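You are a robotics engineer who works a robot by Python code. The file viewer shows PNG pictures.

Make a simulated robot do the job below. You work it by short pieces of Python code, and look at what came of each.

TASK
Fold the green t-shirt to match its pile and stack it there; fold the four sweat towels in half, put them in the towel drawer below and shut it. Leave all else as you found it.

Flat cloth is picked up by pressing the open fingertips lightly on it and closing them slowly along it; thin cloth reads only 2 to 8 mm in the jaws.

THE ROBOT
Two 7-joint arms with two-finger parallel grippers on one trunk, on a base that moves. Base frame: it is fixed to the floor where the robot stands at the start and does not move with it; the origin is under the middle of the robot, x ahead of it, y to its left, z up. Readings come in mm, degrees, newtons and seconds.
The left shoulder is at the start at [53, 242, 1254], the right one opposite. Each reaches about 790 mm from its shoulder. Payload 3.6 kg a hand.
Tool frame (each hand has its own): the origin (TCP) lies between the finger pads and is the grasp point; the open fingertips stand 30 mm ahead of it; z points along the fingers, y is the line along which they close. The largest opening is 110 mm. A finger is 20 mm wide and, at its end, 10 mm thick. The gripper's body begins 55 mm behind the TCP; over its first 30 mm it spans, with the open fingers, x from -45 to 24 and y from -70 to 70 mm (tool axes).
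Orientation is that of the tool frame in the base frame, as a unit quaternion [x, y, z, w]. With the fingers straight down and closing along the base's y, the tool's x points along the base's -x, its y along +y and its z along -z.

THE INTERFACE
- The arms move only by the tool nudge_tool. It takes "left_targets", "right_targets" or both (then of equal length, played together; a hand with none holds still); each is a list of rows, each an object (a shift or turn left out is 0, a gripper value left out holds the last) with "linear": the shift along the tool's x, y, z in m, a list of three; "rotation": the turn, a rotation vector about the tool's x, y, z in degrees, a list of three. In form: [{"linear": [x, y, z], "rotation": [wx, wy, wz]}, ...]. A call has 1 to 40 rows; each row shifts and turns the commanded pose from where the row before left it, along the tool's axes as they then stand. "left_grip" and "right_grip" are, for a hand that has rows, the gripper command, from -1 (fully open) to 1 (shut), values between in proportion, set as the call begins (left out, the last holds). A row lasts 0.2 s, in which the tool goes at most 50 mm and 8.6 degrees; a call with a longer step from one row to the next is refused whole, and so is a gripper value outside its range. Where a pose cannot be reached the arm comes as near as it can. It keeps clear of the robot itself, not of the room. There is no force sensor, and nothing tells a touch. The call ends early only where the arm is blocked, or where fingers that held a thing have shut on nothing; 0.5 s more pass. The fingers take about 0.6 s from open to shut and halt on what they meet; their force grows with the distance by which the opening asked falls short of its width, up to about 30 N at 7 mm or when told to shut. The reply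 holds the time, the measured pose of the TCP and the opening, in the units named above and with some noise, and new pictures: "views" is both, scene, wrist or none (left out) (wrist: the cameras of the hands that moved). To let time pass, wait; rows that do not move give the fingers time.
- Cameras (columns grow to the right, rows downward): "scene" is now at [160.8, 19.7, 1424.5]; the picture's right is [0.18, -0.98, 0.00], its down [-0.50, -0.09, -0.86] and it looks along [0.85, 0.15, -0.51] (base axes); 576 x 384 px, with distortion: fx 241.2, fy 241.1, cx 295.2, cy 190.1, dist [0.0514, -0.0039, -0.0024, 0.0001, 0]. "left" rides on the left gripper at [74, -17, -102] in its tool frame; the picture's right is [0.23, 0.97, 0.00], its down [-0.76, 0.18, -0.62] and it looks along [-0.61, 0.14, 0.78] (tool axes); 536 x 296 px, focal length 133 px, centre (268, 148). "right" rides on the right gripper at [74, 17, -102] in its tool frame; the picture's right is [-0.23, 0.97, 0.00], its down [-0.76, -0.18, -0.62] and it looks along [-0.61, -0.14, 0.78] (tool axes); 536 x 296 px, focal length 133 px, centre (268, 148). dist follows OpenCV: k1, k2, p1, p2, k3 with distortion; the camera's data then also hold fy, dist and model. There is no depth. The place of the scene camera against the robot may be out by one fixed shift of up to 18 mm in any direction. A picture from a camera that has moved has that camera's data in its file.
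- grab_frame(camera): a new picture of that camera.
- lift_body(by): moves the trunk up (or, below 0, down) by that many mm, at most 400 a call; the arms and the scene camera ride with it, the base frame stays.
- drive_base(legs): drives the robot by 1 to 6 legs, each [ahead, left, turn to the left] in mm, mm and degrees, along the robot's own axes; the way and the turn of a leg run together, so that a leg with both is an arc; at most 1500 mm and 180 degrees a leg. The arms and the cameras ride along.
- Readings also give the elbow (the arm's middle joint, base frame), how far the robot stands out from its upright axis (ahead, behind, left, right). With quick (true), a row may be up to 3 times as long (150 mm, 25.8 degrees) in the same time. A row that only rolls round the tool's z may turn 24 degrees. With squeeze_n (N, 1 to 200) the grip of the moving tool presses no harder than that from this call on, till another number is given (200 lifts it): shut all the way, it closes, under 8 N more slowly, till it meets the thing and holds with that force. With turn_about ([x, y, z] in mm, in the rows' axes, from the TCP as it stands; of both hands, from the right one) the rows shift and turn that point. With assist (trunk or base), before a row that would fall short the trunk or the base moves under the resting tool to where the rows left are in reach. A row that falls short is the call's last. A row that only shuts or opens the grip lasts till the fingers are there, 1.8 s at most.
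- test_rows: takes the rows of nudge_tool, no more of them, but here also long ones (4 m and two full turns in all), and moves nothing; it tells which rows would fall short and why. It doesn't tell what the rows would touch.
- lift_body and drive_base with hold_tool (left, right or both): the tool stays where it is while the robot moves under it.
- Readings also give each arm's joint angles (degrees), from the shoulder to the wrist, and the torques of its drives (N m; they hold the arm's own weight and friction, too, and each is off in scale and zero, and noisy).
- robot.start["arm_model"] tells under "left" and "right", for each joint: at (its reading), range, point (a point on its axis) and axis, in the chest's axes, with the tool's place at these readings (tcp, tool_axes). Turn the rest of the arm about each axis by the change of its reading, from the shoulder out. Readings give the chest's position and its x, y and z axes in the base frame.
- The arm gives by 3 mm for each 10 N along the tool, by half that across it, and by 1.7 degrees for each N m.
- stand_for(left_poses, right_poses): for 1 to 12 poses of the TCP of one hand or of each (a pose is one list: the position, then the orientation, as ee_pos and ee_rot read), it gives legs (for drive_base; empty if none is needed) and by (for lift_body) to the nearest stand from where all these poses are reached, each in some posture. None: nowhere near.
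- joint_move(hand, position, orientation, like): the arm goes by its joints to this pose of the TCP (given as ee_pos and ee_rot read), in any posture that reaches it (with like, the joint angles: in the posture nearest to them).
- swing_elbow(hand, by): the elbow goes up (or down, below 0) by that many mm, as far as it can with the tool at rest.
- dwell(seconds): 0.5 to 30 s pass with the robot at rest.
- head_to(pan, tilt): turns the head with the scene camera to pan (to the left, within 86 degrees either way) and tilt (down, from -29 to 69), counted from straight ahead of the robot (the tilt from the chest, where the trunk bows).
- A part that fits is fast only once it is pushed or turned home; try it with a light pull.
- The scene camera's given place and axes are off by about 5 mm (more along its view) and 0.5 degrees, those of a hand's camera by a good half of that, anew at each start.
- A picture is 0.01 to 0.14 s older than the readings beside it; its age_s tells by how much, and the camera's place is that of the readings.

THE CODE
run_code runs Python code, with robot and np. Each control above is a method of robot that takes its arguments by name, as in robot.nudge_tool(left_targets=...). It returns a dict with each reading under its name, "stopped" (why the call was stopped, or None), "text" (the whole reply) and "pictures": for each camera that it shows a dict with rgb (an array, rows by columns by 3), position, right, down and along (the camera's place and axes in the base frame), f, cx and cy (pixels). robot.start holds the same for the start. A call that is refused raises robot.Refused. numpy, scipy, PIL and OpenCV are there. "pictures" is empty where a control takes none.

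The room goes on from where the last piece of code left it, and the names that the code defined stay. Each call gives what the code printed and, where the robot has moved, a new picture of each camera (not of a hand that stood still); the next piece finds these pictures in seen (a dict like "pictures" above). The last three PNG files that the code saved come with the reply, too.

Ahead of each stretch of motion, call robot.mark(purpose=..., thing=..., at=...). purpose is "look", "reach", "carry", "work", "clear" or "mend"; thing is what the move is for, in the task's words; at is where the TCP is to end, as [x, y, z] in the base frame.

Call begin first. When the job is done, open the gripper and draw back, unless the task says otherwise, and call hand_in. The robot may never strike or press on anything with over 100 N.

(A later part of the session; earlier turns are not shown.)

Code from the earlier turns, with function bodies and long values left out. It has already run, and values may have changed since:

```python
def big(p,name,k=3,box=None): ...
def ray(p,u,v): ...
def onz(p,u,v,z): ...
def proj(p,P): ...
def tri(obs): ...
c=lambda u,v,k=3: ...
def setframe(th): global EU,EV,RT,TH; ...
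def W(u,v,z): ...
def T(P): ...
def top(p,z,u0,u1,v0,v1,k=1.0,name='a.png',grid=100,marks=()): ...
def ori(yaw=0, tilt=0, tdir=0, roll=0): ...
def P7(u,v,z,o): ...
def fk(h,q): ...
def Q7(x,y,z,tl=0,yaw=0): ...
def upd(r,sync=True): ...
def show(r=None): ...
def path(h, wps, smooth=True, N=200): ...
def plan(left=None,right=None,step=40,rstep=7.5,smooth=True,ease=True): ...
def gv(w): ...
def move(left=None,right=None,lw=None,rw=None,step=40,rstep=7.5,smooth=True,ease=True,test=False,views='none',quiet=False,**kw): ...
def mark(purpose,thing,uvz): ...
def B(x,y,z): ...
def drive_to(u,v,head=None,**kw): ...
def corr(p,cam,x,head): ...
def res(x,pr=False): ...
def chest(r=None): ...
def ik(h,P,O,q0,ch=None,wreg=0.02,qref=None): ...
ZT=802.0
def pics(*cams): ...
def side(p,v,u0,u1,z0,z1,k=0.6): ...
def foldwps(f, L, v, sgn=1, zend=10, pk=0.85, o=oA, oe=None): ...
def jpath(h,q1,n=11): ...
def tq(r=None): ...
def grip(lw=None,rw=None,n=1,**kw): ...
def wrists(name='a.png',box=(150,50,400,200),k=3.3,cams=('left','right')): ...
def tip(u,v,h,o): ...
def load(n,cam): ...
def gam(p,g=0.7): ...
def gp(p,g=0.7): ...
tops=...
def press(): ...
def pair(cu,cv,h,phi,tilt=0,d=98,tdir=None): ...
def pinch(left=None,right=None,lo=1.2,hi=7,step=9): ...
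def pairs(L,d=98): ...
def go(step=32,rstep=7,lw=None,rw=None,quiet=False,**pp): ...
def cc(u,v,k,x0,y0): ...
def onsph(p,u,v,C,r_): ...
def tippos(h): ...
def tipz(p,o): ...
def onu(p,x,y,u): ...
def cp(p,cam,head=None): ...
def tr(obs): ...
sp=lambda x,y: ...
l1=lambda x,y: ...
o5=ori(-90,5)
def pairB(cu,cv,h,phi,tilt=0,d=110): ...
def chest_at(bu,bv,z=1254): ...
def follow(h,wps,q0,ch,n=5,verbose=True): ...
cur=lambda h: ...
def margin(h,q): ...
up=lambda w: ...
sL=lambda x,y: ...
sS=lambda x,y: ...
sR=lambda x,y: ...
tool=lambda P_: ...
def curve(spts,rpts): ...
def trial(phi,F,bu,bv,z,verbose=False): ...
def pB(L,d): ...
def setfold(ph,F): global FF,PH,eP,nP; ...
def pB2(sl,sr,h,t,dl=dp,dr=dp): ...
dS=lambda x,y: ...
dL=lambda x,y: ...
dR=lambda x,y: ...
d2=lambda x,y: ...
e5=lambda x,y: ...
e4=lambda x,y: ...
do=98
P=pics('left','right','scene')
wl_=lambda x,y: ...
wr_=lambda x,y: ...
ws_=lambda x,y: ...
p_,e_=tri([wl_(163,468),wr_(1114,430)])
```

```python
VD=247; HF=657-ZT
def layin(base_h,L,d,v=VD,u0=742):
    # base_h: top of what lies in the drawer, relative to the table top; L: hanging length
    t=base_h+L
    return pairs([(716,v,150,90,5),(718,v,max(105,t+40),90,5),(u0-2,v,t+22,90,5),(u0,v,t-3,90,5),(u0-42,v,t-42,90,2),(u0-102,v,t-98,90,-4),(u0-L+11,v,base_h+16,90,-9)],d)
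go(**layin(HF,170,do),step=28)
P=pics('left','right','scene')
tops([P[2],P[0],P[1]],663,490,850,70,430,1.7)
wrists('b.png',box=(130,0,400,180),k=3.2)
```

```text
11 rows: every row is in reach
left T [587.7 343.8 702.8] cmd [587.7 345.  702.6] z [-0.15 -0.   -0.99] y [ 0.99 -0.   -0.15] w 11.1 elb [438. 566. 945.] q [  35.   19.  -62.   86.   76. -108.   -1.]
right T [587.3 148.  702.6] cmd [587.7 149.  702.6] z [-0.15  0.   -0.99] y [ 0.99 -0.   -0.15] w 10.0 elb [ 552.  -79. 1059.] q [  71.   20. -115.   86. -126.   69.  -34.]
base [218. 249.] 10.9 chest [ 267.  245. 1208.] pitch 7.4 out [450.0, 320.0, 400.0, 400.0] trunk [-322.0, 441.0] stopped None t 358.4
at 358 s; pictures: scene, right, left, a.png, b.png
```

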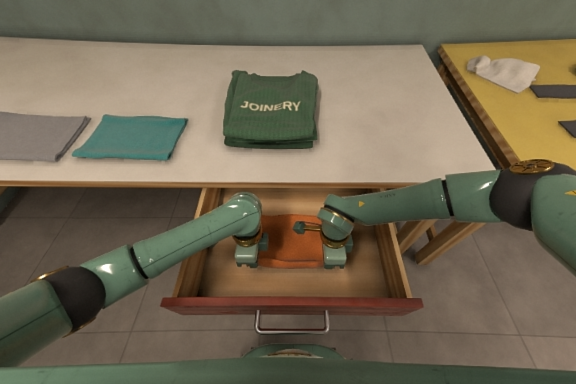

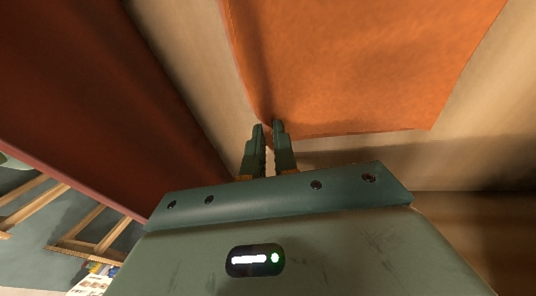

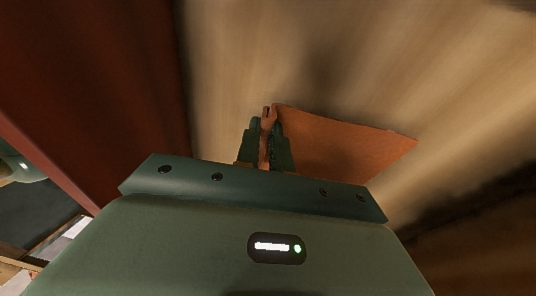

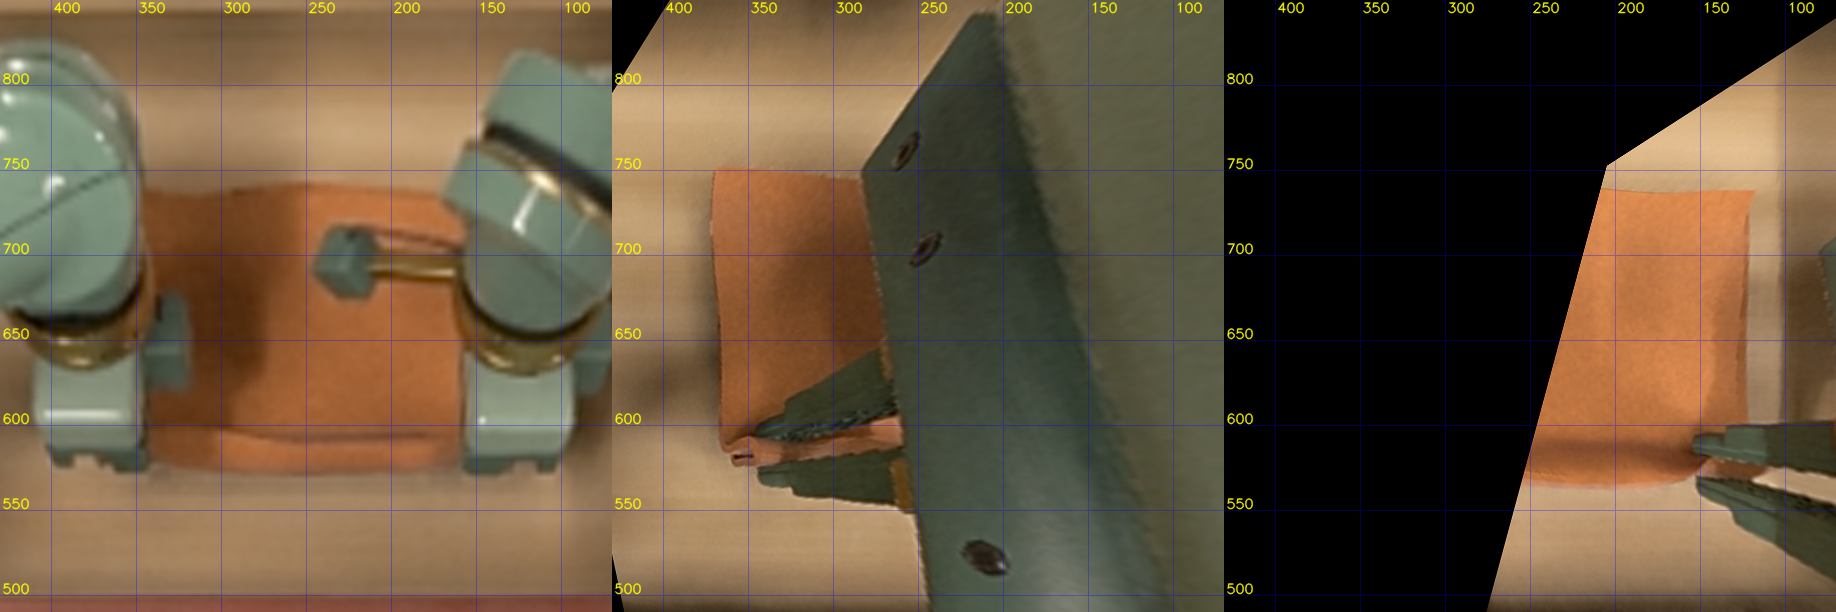

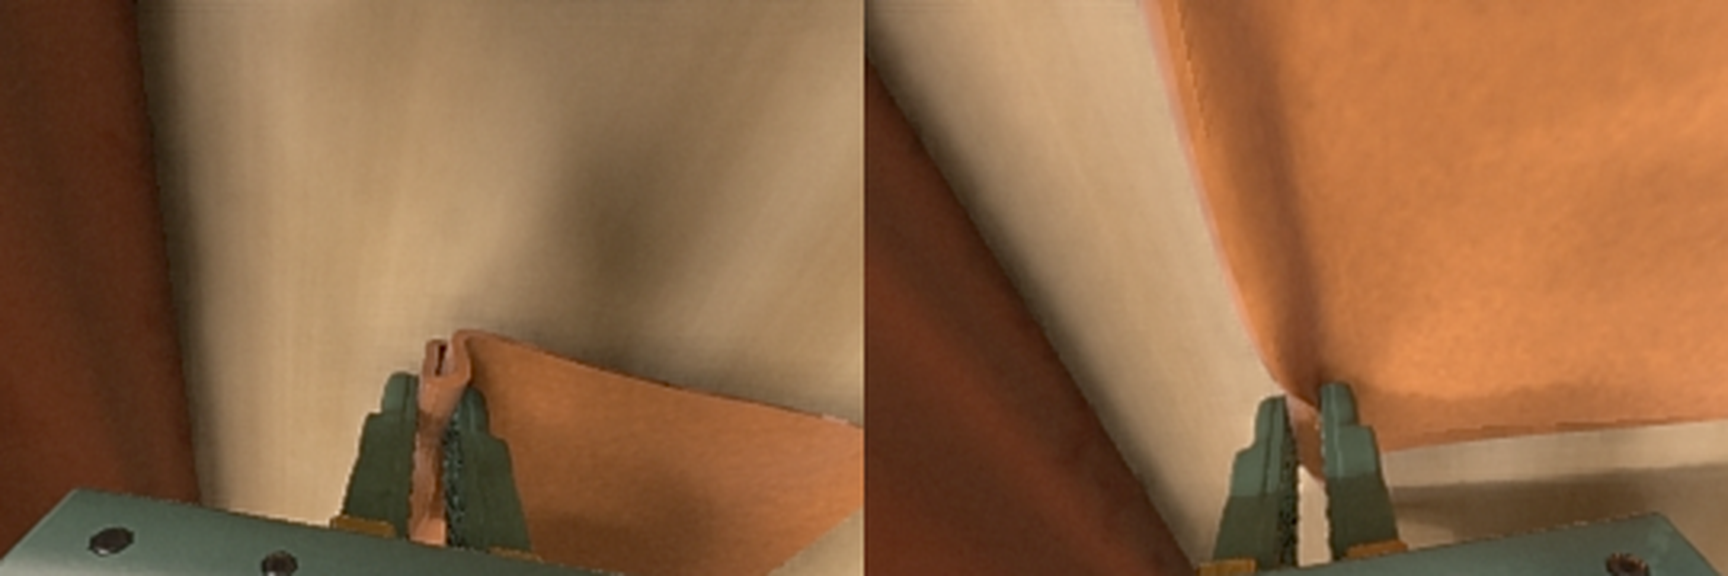

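```python
mark('clear','orange sweat towel',(790,VD,ZT+205))
move(**pairs([(568,VD,HF+18,90,-9)],do),lw=50,rw=50,step=6,quiet=True)
go(**pairs([(570,VD,HF+70,90,-7),(600,VD,20,90,-2),(700,VD,135,90,3),(800,VD,175,90,5)],102),step=38,lw=46,rw=46)
P=pics('left','right','scene')
tops([P[2],P[0],P[1]],663,490,850,70,430,1.7)
```

```text
11 rows: every row is in reach
left T [ 797.   347.8 1008. ] cmd [ 797.4  349.  1006.9] z [ 0.08 -0.   -1.  ] y [ 1.   -0.    0.08] w 46.2 elb [ 578.  531. 1103.] q [  74.   12.  -52.   74.  107. -140.   10.]
right T [ 796.7  144.4 1007.7] cmd [ 797.4  145.  1006.9] z [ 0.08  0.   -1.  ] y [1.   0.   0.08] w 46.2 elb [ 589.  -69. 1243.] q [ 106.   19. -106.   74. -110.   92.  -62.]
base [218. 249.] 10.9 chest [ 267.  245. 1210.] pitch 7.4 out [630.0, 320.0, 370.0, 390.0] trunk [-322.0, 441.0] stopped None t 362.9
at 363 s; pictures: scene, right, left, a.png
```

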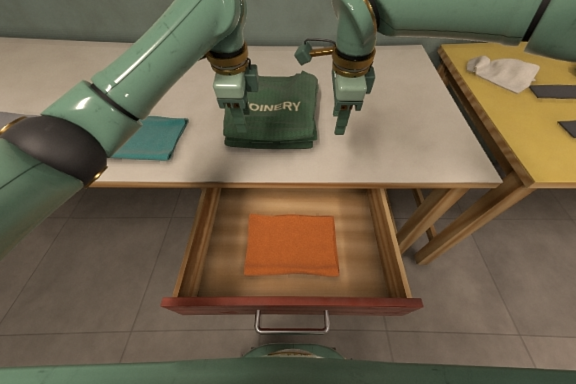

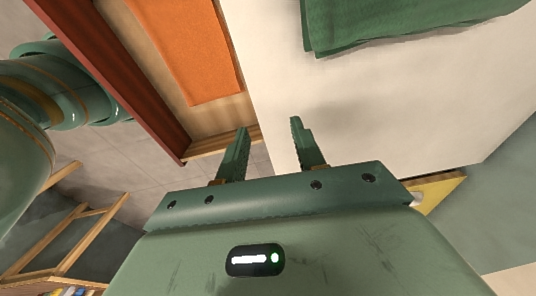

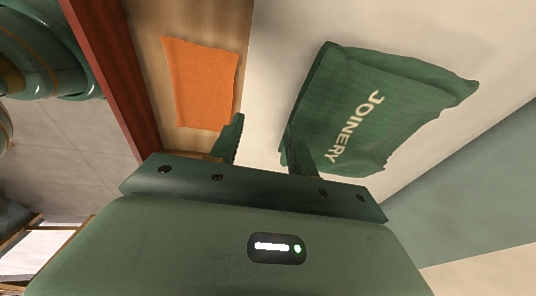

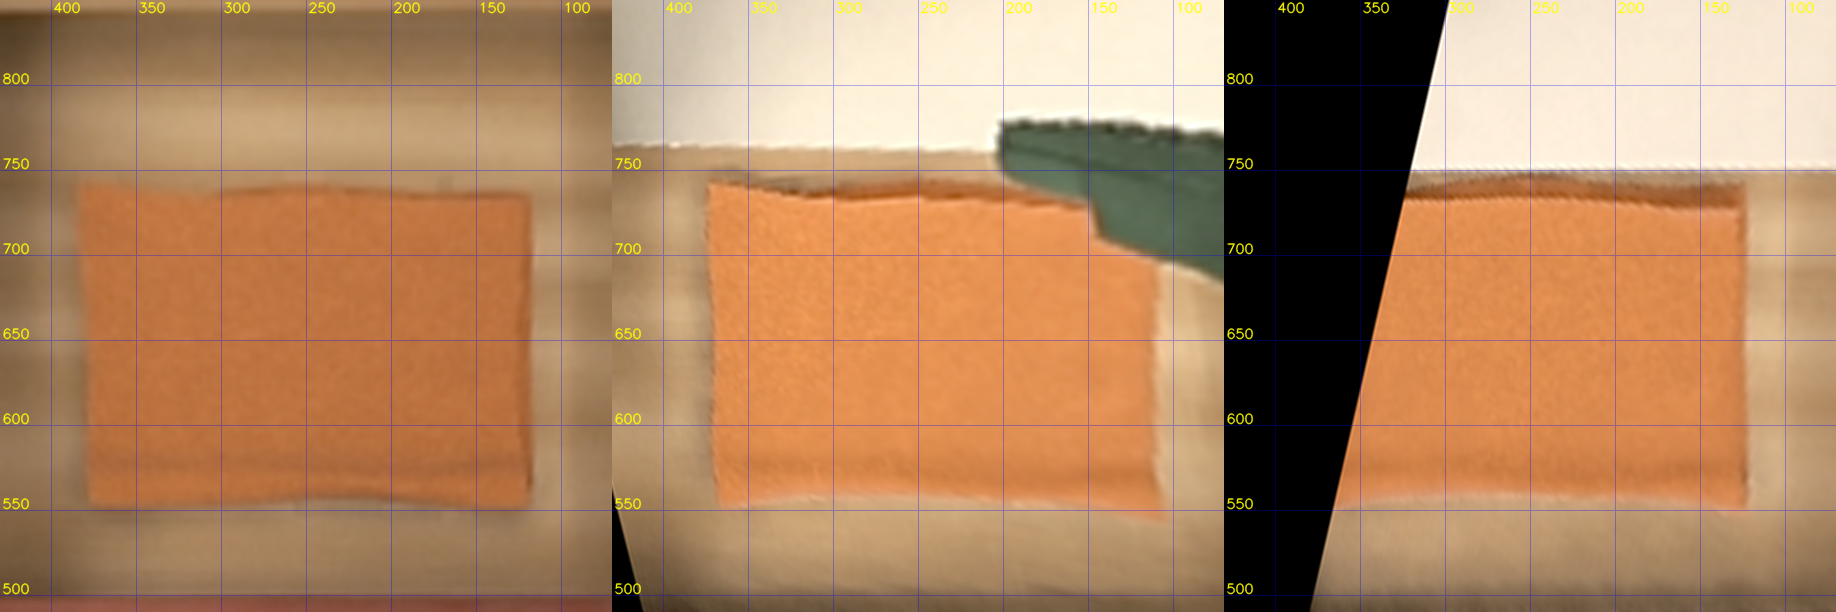

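```python
mark('reach','teal sweat towel',(855,731,ZT+30))
drive_to(222,730)
upd(robot.lift_body(by=-65))
go(**pairs([(846,733,58,90,5)],102),step=30)
P=pics('left','right','scene')
tops([P[0],P[1],P[2]],ZT+6,800,1050,570,900,1.8,grid=20)
wrists('b.png',box=(170,20,400,180),k=3.6)
```

```text
left T [ 802.9  828.2 1007.9] cmd [ 802.9  828.2 1007.9] z [ 0.09  0.   -1.  ] y [ 1.   -0.    0.09] w 46.2 elb [ 584. 1012. 1103.] q [  74.   12.  -52.   74.  107. -140.   10.]
right T [ 802.1  624.  1008. ] cmd [ 802.1  624.  1008. ] z [ 0.09  0.   -1.  ] y [ 1.   -0.01  0.09] w 46.2 elb [ 593.  411. 1243.] q [ 106.   19. -106.   74. -110.   92.  -62.]
base [223. 727.] 10.4 chest [ 272.  728. 1210.] pitch 7.4 out [630.0, 320.0, 370.0, 390.0] trunk [-323.0, 440.0] stopped None t 366.2
2 rows: every row is in reach
left T [843.7 835.1 889.1] cmd [843.4 835.  889.9] z [ 0.08  0.   -1.  ] y [1.   0.   0.08] w 46.2 elb [ 611. 1028. 1065.] q [  85.   16.  -73.   66.  104. -112.   -6.]
right T [843.  630.7 887.9] cmd [843.4 631.  889.9] z [ 0.08  0.   -1.  ] y [ 1.   -0.01  0.08] w 46.2 elb [ 622.  438. 1147.] q [ 104.   14. -109.   65. -108.   85.  -64.]
base [223. 727.] 10.4 chest [ 294.  727. 1144.] pitch 10.9 out [670.0, 320.0, 380.0, 360.0] trunk [-258.0, 505.0] stopped None t 368.7
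at 369 s; pictures: scene, right, left, a.png, b.png
```

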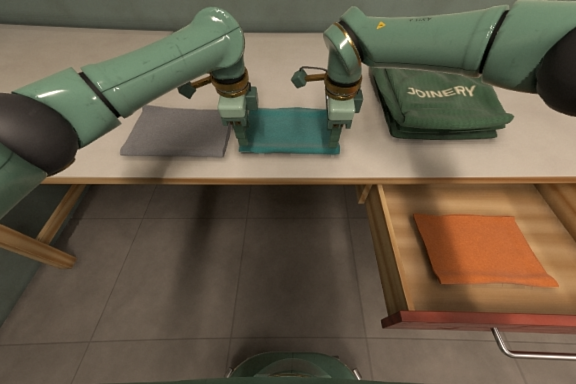

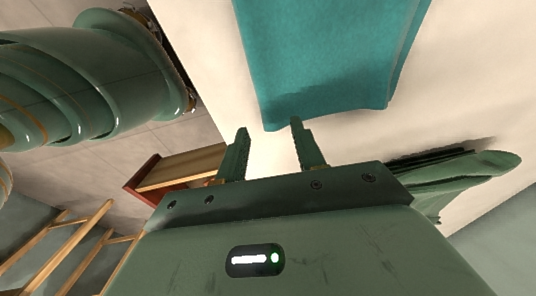

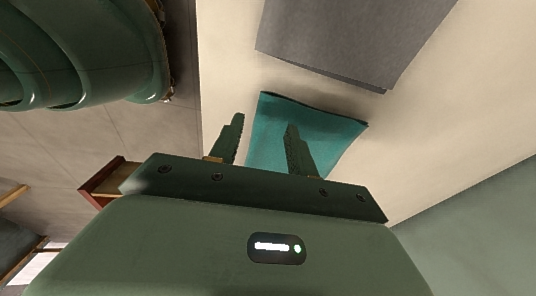

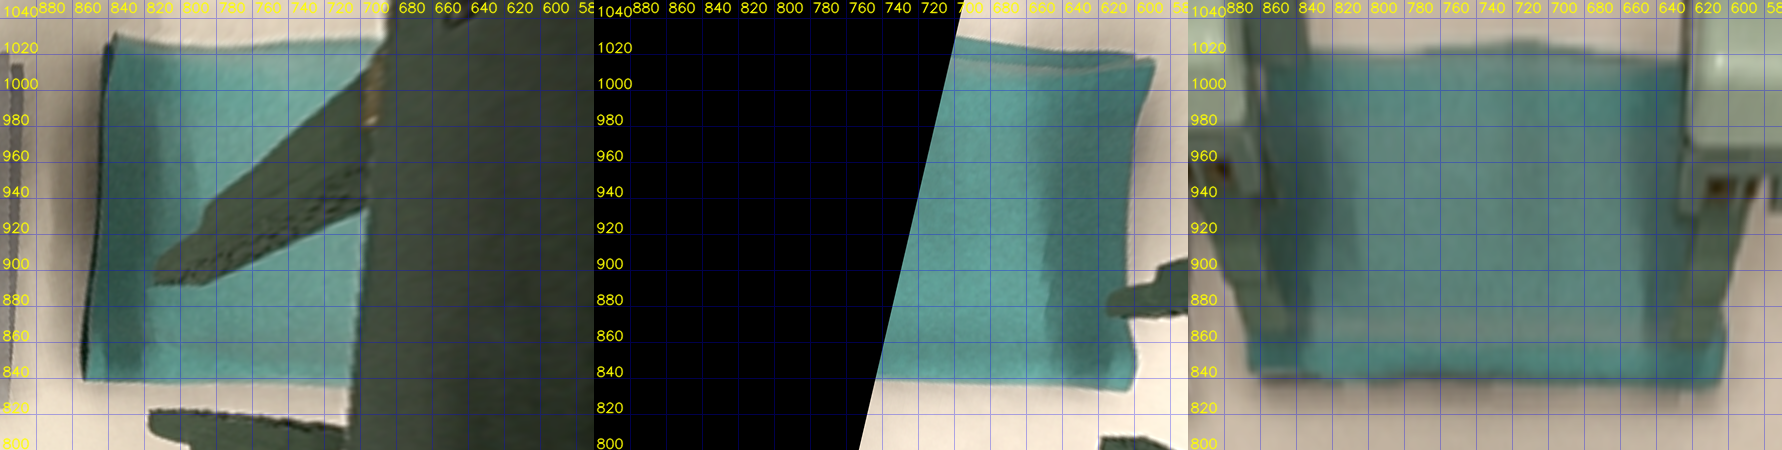

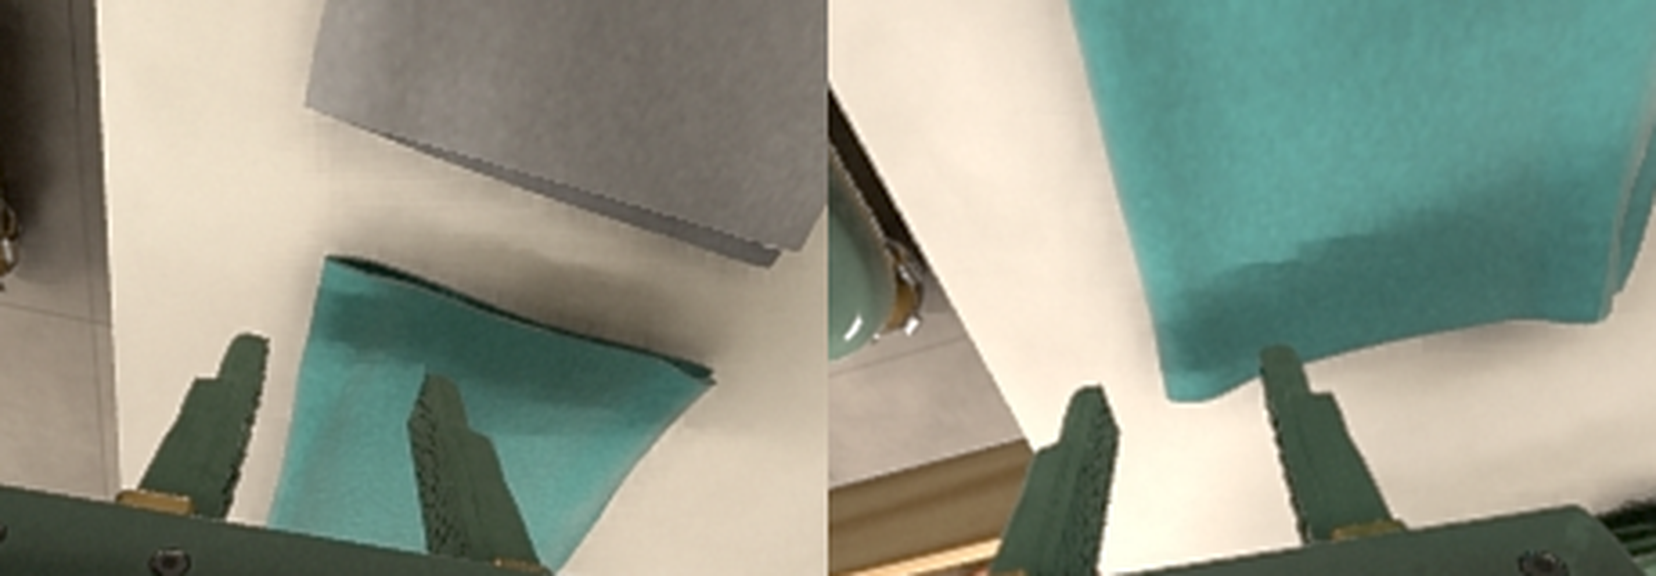

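```python
pinch([tip(857,829,22,o5),tip(858,828,1.5,o5)],[tip(854,630,22,o5),tip(855,630,1.5,o5)],step=16)
wrists('b.png',box=(170,20,400,180),k=3.6)
```

```text
press {'left': np.float64(1.5), 'right': np.float64(1.8)}
left T [855.9 826.7 836.8] cmd [855.4 828.  833.4] z [ 0.09 -0.01 -1.  ] y [1.   0.   0.09] w 9.2 elb [ 609. 1002. 1041.] q [  81.   11.  -73.   57.   95. -103.  -15.]
right T [853.5 631.1 837.6] cmd [852.4 630.  833.4] z [ 0.1   0.01 -1.  ] y [1.  0.  0.1] w 8.6 elb [ 623.  453. 1113.] q [  98.   11. -109.   58. -109.   80.  -66.]
base [223. 727.] 10.4 chest [ 293.  727. 1144.] pitch 10.8 out [680.0, 320.0, 360.0, 350.0] trunk [-258.0, 505.0] stopped None t 374.5
at 375 s; pictures: scene, right, left, b.png
```

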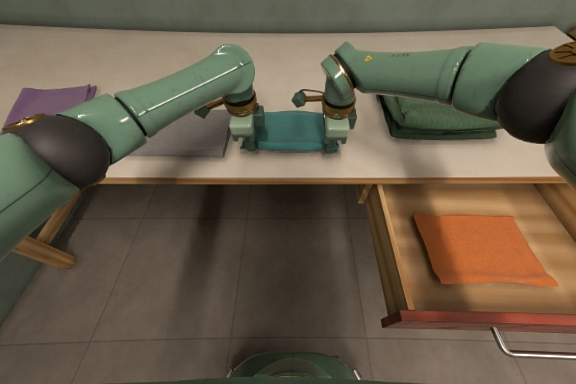

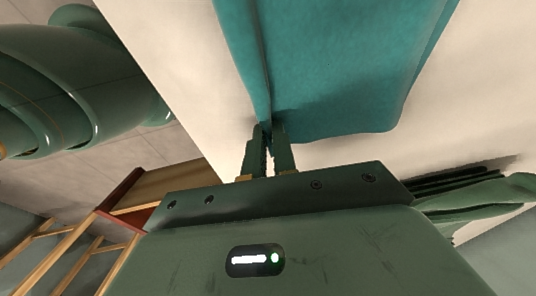

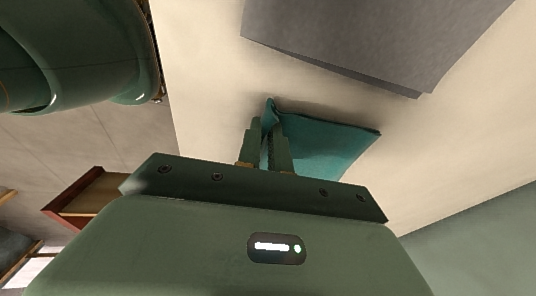

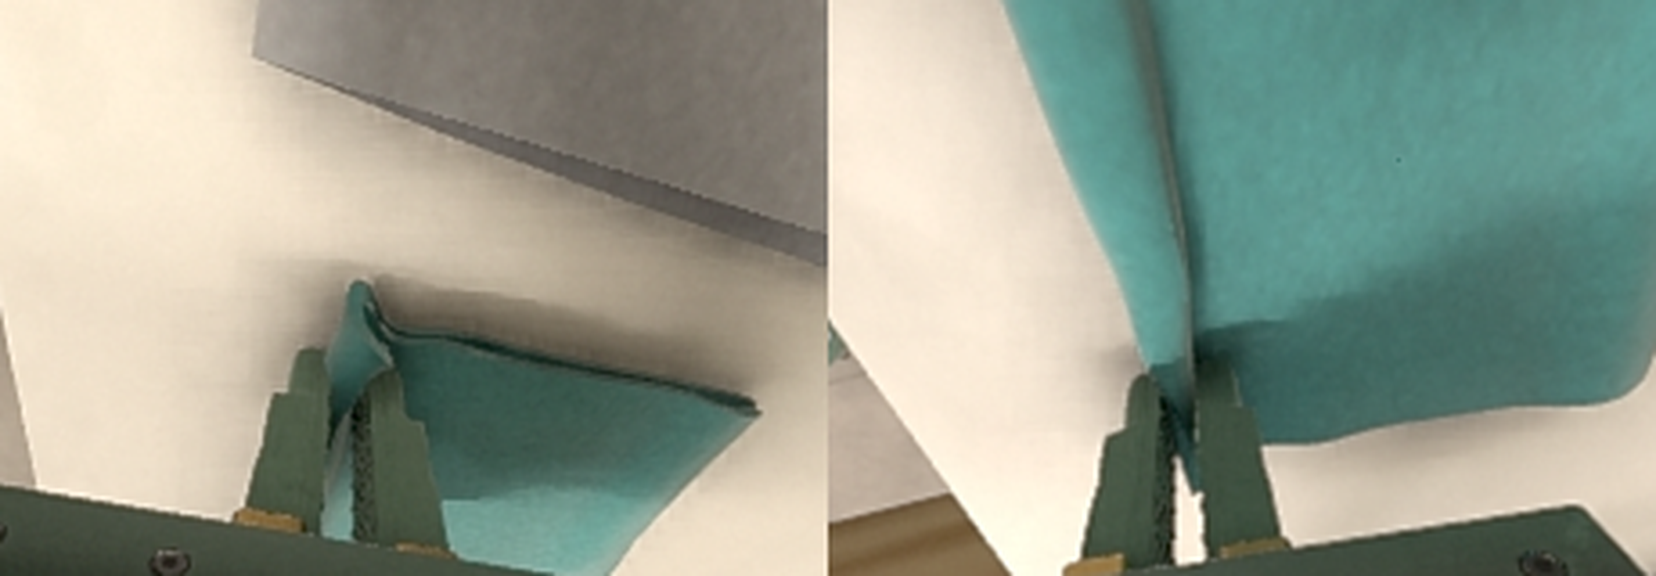

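```python
dt_=99
mark('carry','teal sweat towel',(585,VD,710))
go(left=[tip(860,828,25,o5),tip(865,828,120,o5),tip(825,828,192,o5),tip(722,828,195,o5)],right=[tip(858,630,25,o5),tip(864,630,120,o5),tip(825,630,192,o5),tip(722,630,195,o5)],step=32)
drive_to(220,247)
P=pics('left','right','scene')
big(gam(P[2]),'a.png',2.5)
wrists('b.png',box=(130,0,400,180),k=3.2)
```

```text
8 rows: every row is in reach
left T [ 720.3  827.8 1026. ] cmd [ 719.4  828.  1026.9] z [ 0.09 -0.01 -1.  ] y [1.   0.01 0.09] w 8.1 elb [ 600. 1093. 1155.] q [ 103.   29.  -78.  103.  133. -124.   28.]
right T [ 720.4  630.2 1026. ] cmd [ 719.4  630.  1026.9] z [ 0.09  0.   -1.  ] y [ 1.   -0.    0.09] w 8.4 elb [ 585.  368. 1244.] q [ 123.   27. -104.  102. -106.   97.  -48.]
base [223. 727.] 10.4 chest [ 294.  727. 1144.] pitch 10.9 out [550.0, 320.0, 440.0, 420.0] trunk [-258.0, 505.0] stopped None t 377.0
left T [ 718.5  353.5 1025.8] cmd [ 718.5  353.5 1025.8] z [ 0.09 -0.   -1.  ] y [1.   0.01 0.09] w 8.1 elb [ 597.  618. 1155.] q [ 103.   29.  -78.  103.  133. -124.   28.]
right T [ 719.4  155.7 1025.1] cmd [ 719.4  155.7 1025.1] z [ 0.08  0.   -1.  ] y [1.   0.   0.08] w 8.4 elb [ 586. -108. 1244.] q [ 123.   27. -104.  102. -106.   97.  -48.]
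base [225. 249.] 10.7 chest [ 293.  249. 1144.] pitch 10.9 out [550.0, 320.0, 440.0, 420.0] trunk [-257.0, 506.0] stopped None t 380.3
at 381 s; pictures: scene, right, left, a.png, b.png
```

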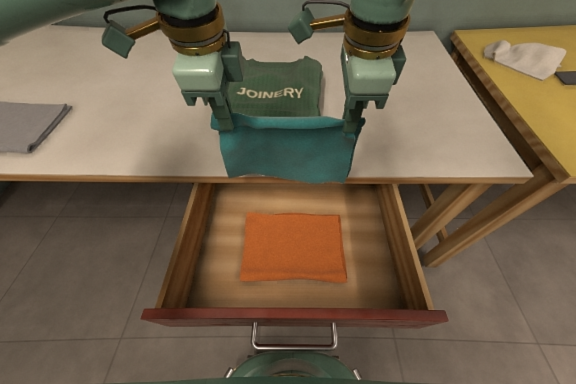

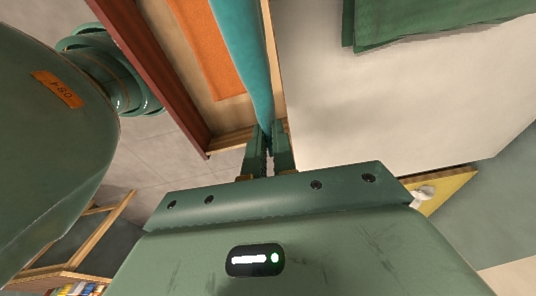

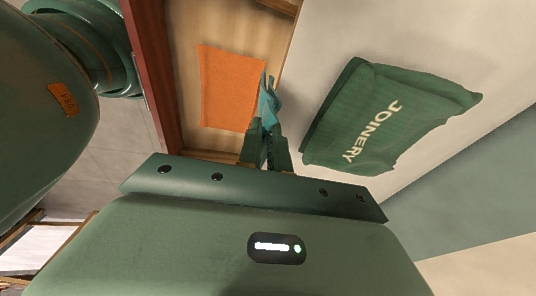

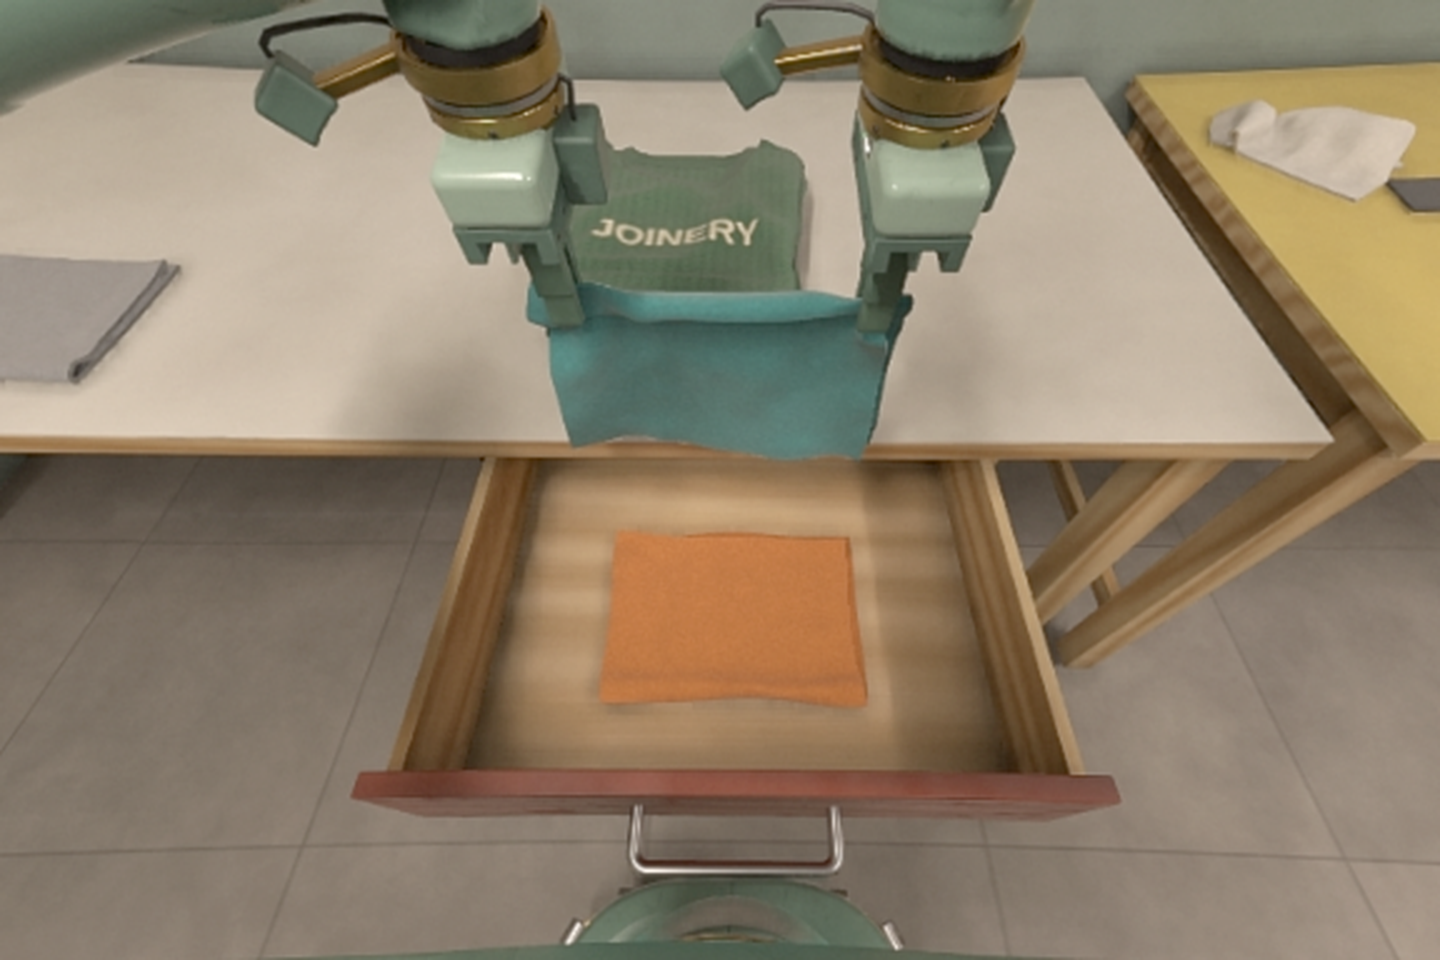

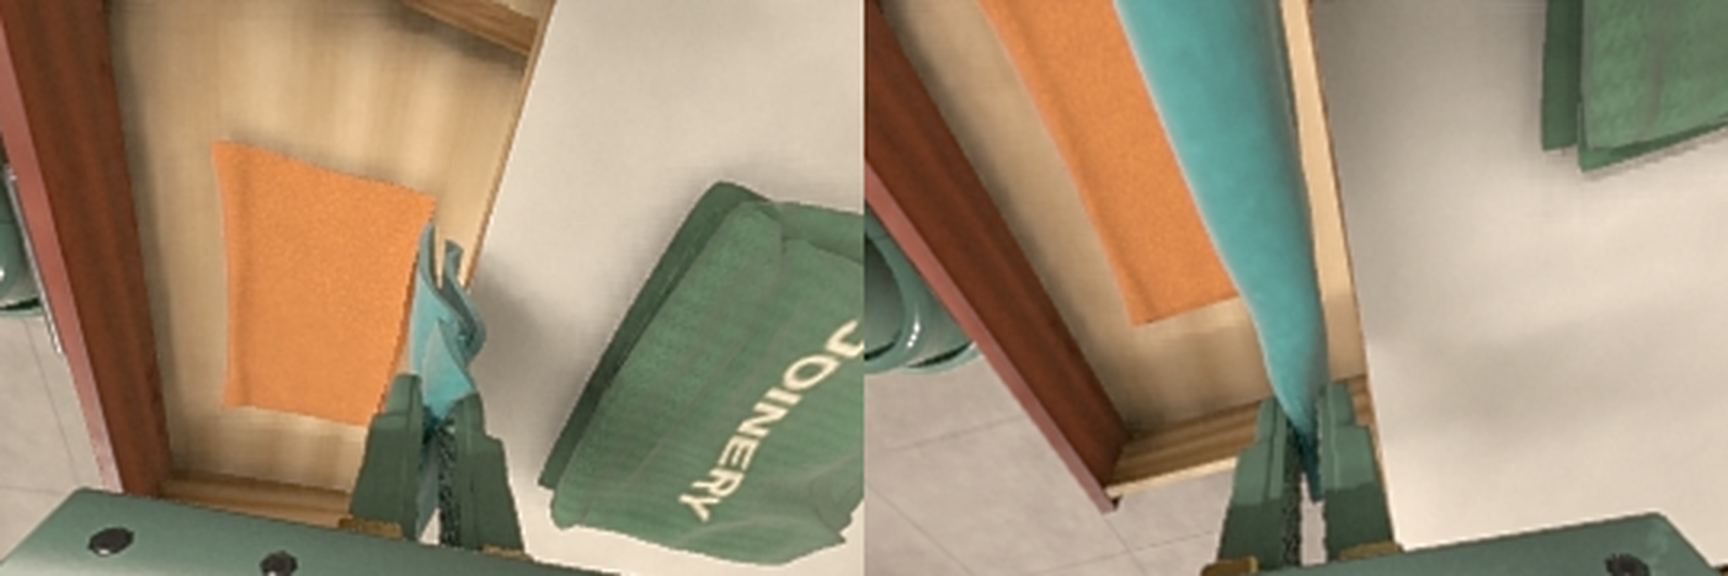

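```python
pp=layin(HF+7,168,dt_,u0=741)
go(**pp,step=28)
P=pics('left','right','scene')
tops([P[2],P[0],P[1]],669,490,850,70,430,1.7)
wrists('b.png',box=(130,0,400,180),k=3.2)
```

```text
10 rows: every row is in reach
left T [588.6 345.1 709.5] cmd [588.7 346.  709.6] z [-0.15 -0.   -0.99] y [ 0.99 -0.   -0.15] w 8.1 elb [526. 615. 949.] q [  59.   28.  -85.  104.   91. -104.   17.]
right T [588.7 149.1 709.9] cmd [588.7 148.  709.6] z [-0.15  0.   -0.99] y [ 0.99 -0.   -0.15] w 8.1 elb [ 592.  -99. 1045.] q [  85.   25. -118.  105. -126.   73.  -24.]
base [225. 249.] 10.7 chest [ 293.  250. 1144.] pitch 10.9 out [450.0, 320.0, 430.0, 420.0] trunk [-257.0, 506.0] stopped None t 384.3
at 384 s; pictures: scene, right, left, a.png, b.png
```

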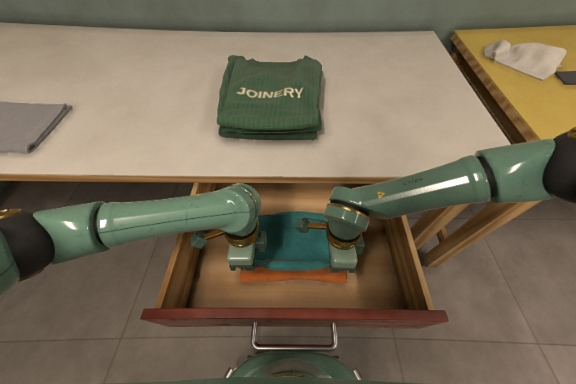

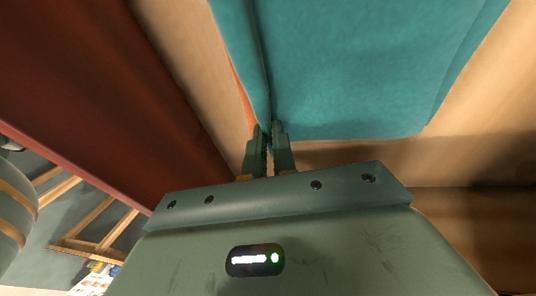

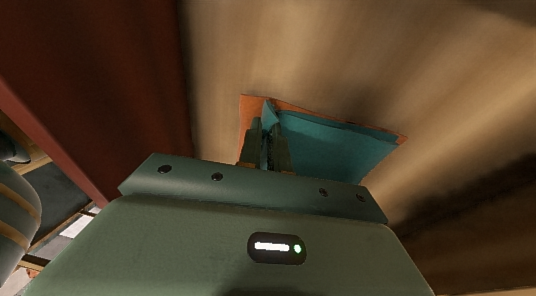

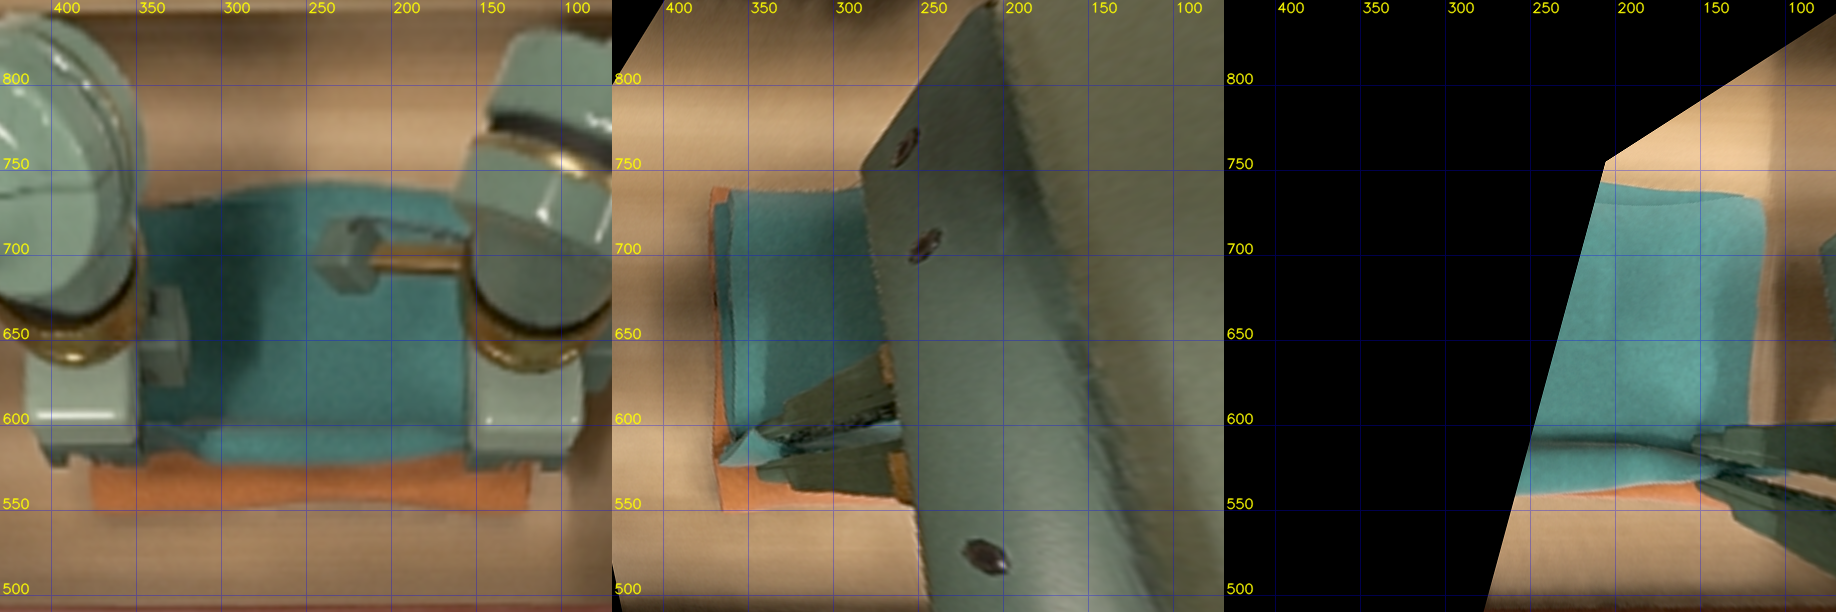

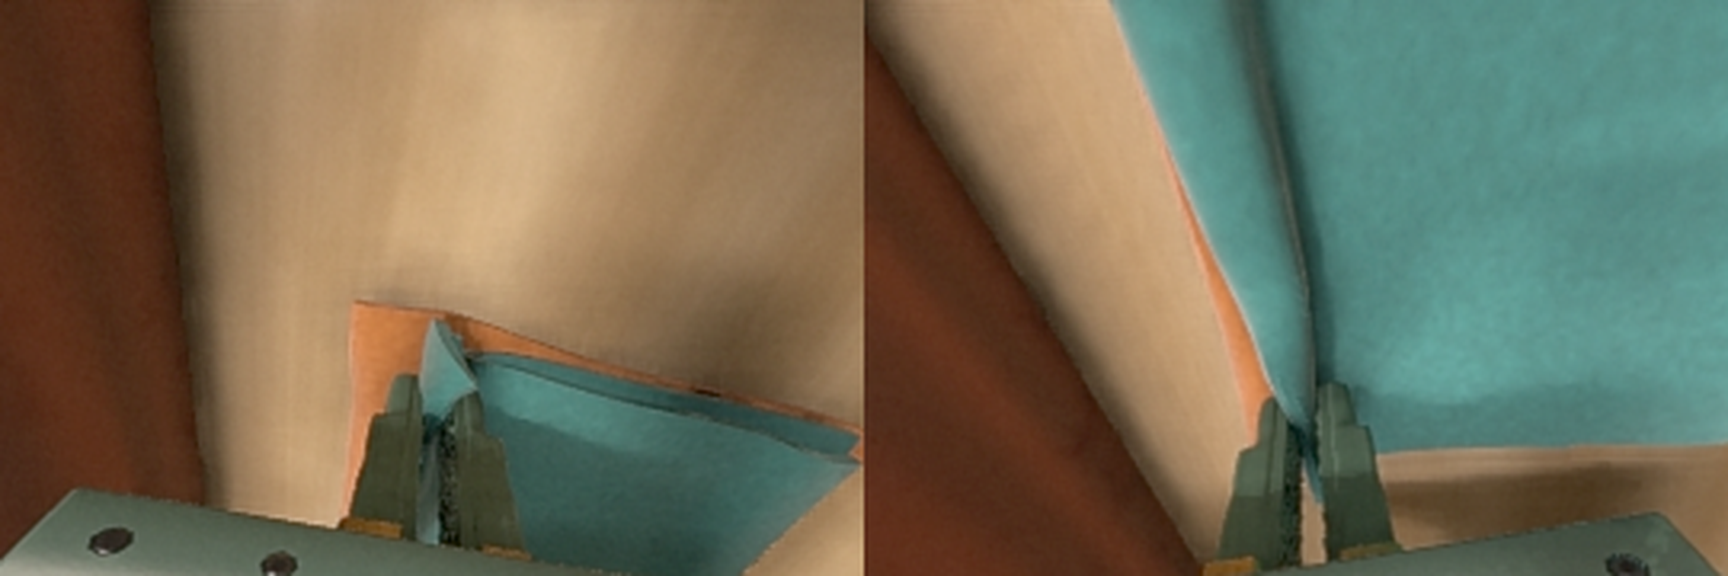

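```python
mark('clear','teal sweat towel',(800,VD,ZT+150))
move(**pairs([(566,VD,HF+26,90,-9)],dt_),lw=50,rw=50,step=6,quiet=True)
wrists('b.png',box=(130,0,400,180),k=3.2)
```

```text
at 386 s; pictures: scene, right, left, b.png
```

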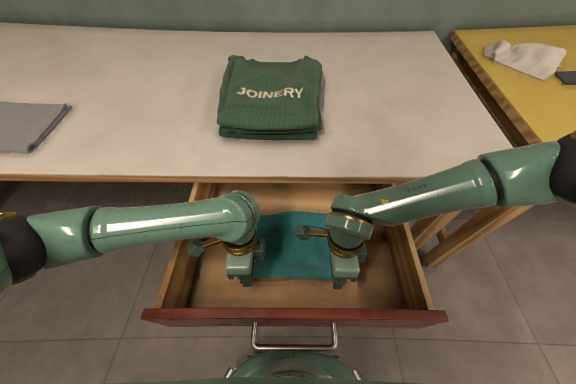

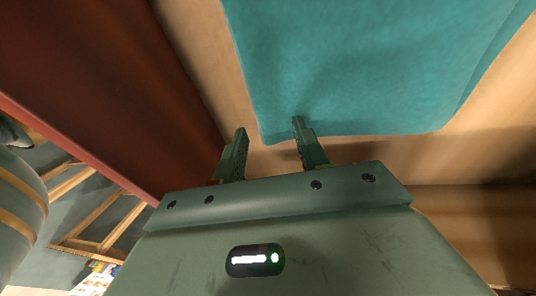

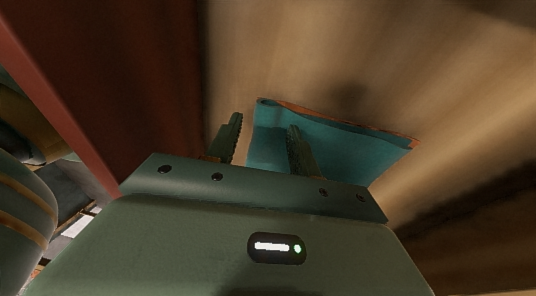

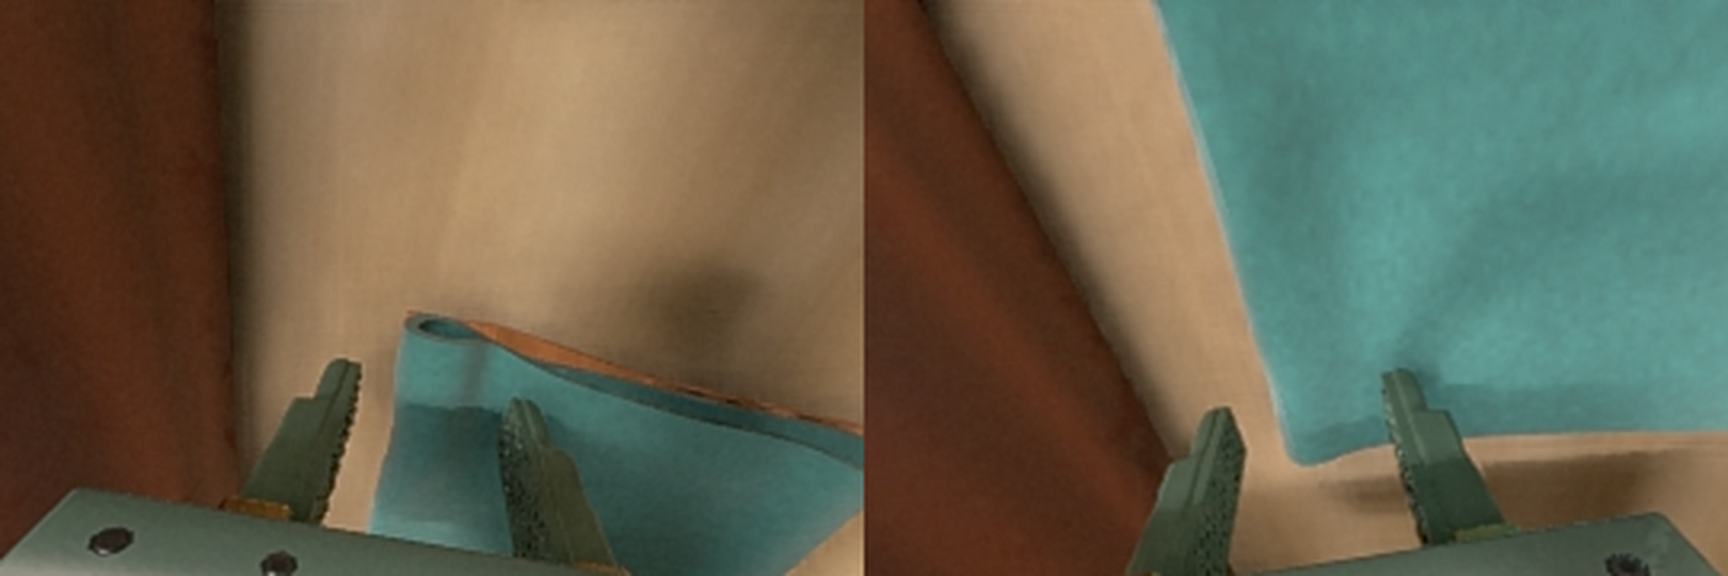

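```python
go(**pairs([(568,VD,HF+78,90,-7),(600,VD,15,90,-2),(700,VD,105,90,3),(795,VD,125,90,5)],102),step=38,lw=46,rw=46,quiet=True)
P=pics('left','right','scene')
tops([P[2],P[0],P[1]],672,490,850,70,430,1.7,'c.png')
mark('reach','grey sweat towel',(840,1033,ZT+30))
drive_to(222,1033)
go(**pairs([(832,1033,58,90,5)],102),step=30)
P=pics('left','right','scene')
tops([P[0],P[1],P[2]],ZT+6,790,1040,870,1200,1.8,grid=20)
```

```text
10 rows: every row is in reach
left T [ 790.8 1124.2  957. ] cmd [ 790.8 1124.2  957. ] z [ 0.09 -0.   -1.  ] y [ 1.   -0.01  0.09] w 46.2 elb [ 608. 1358. 1096.] q [  90.   21.  -74.   84.  117. -122.   11.]
right T [789.  920.4 957.3] cmd [789.  920.4 957.3] z [ 0.09 -0.   -1.  ] y [ 1.   -0.01  0.09] w 46.2 elb [ 602.  693. 1198.] q [ 113.   22. -108.   85. -109.   91.  -56.]
base [ 225. 1031.] 10.2 chest [ 291. 1030. 1145.] pitch 10.8 out [620.0, 320.0, 400.0, 410.0] trunk [-258.0, 505.0] stopped None t 392.7
2 rows: every row is in reach
left T [ 829.2 1136.3  889.6] cmd [ 829.4 1135.   889.9] z [ 0.09 -0.   -1.  ] y [ 1.   -0.    0.09] w 46.2 elb [ 604. 1338. 1056.] q [  83.   17.  -71.   71.  103. -114.   -3.]
right T [828.7 932.4 889.5] cmd [829.4 931.  889.9] z [ 0.08 -0.   -1.  ] y [ 1.   -0.    0.08] w 46.2 elb [ 616.  732. 1151.] q [ 104.   15. -109.   69. -109.   85.  -62.]
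base [ 225. 1031.] 10.2 chest [ 291. 1031. 1145.] pitch 10.8 out [660.0, 320.0, 390.0, 370.0] trunk [-258.0, 505.0] stopped None t 393.8
at 394 s; pictures: scene, right, left, c.png, a.png
```

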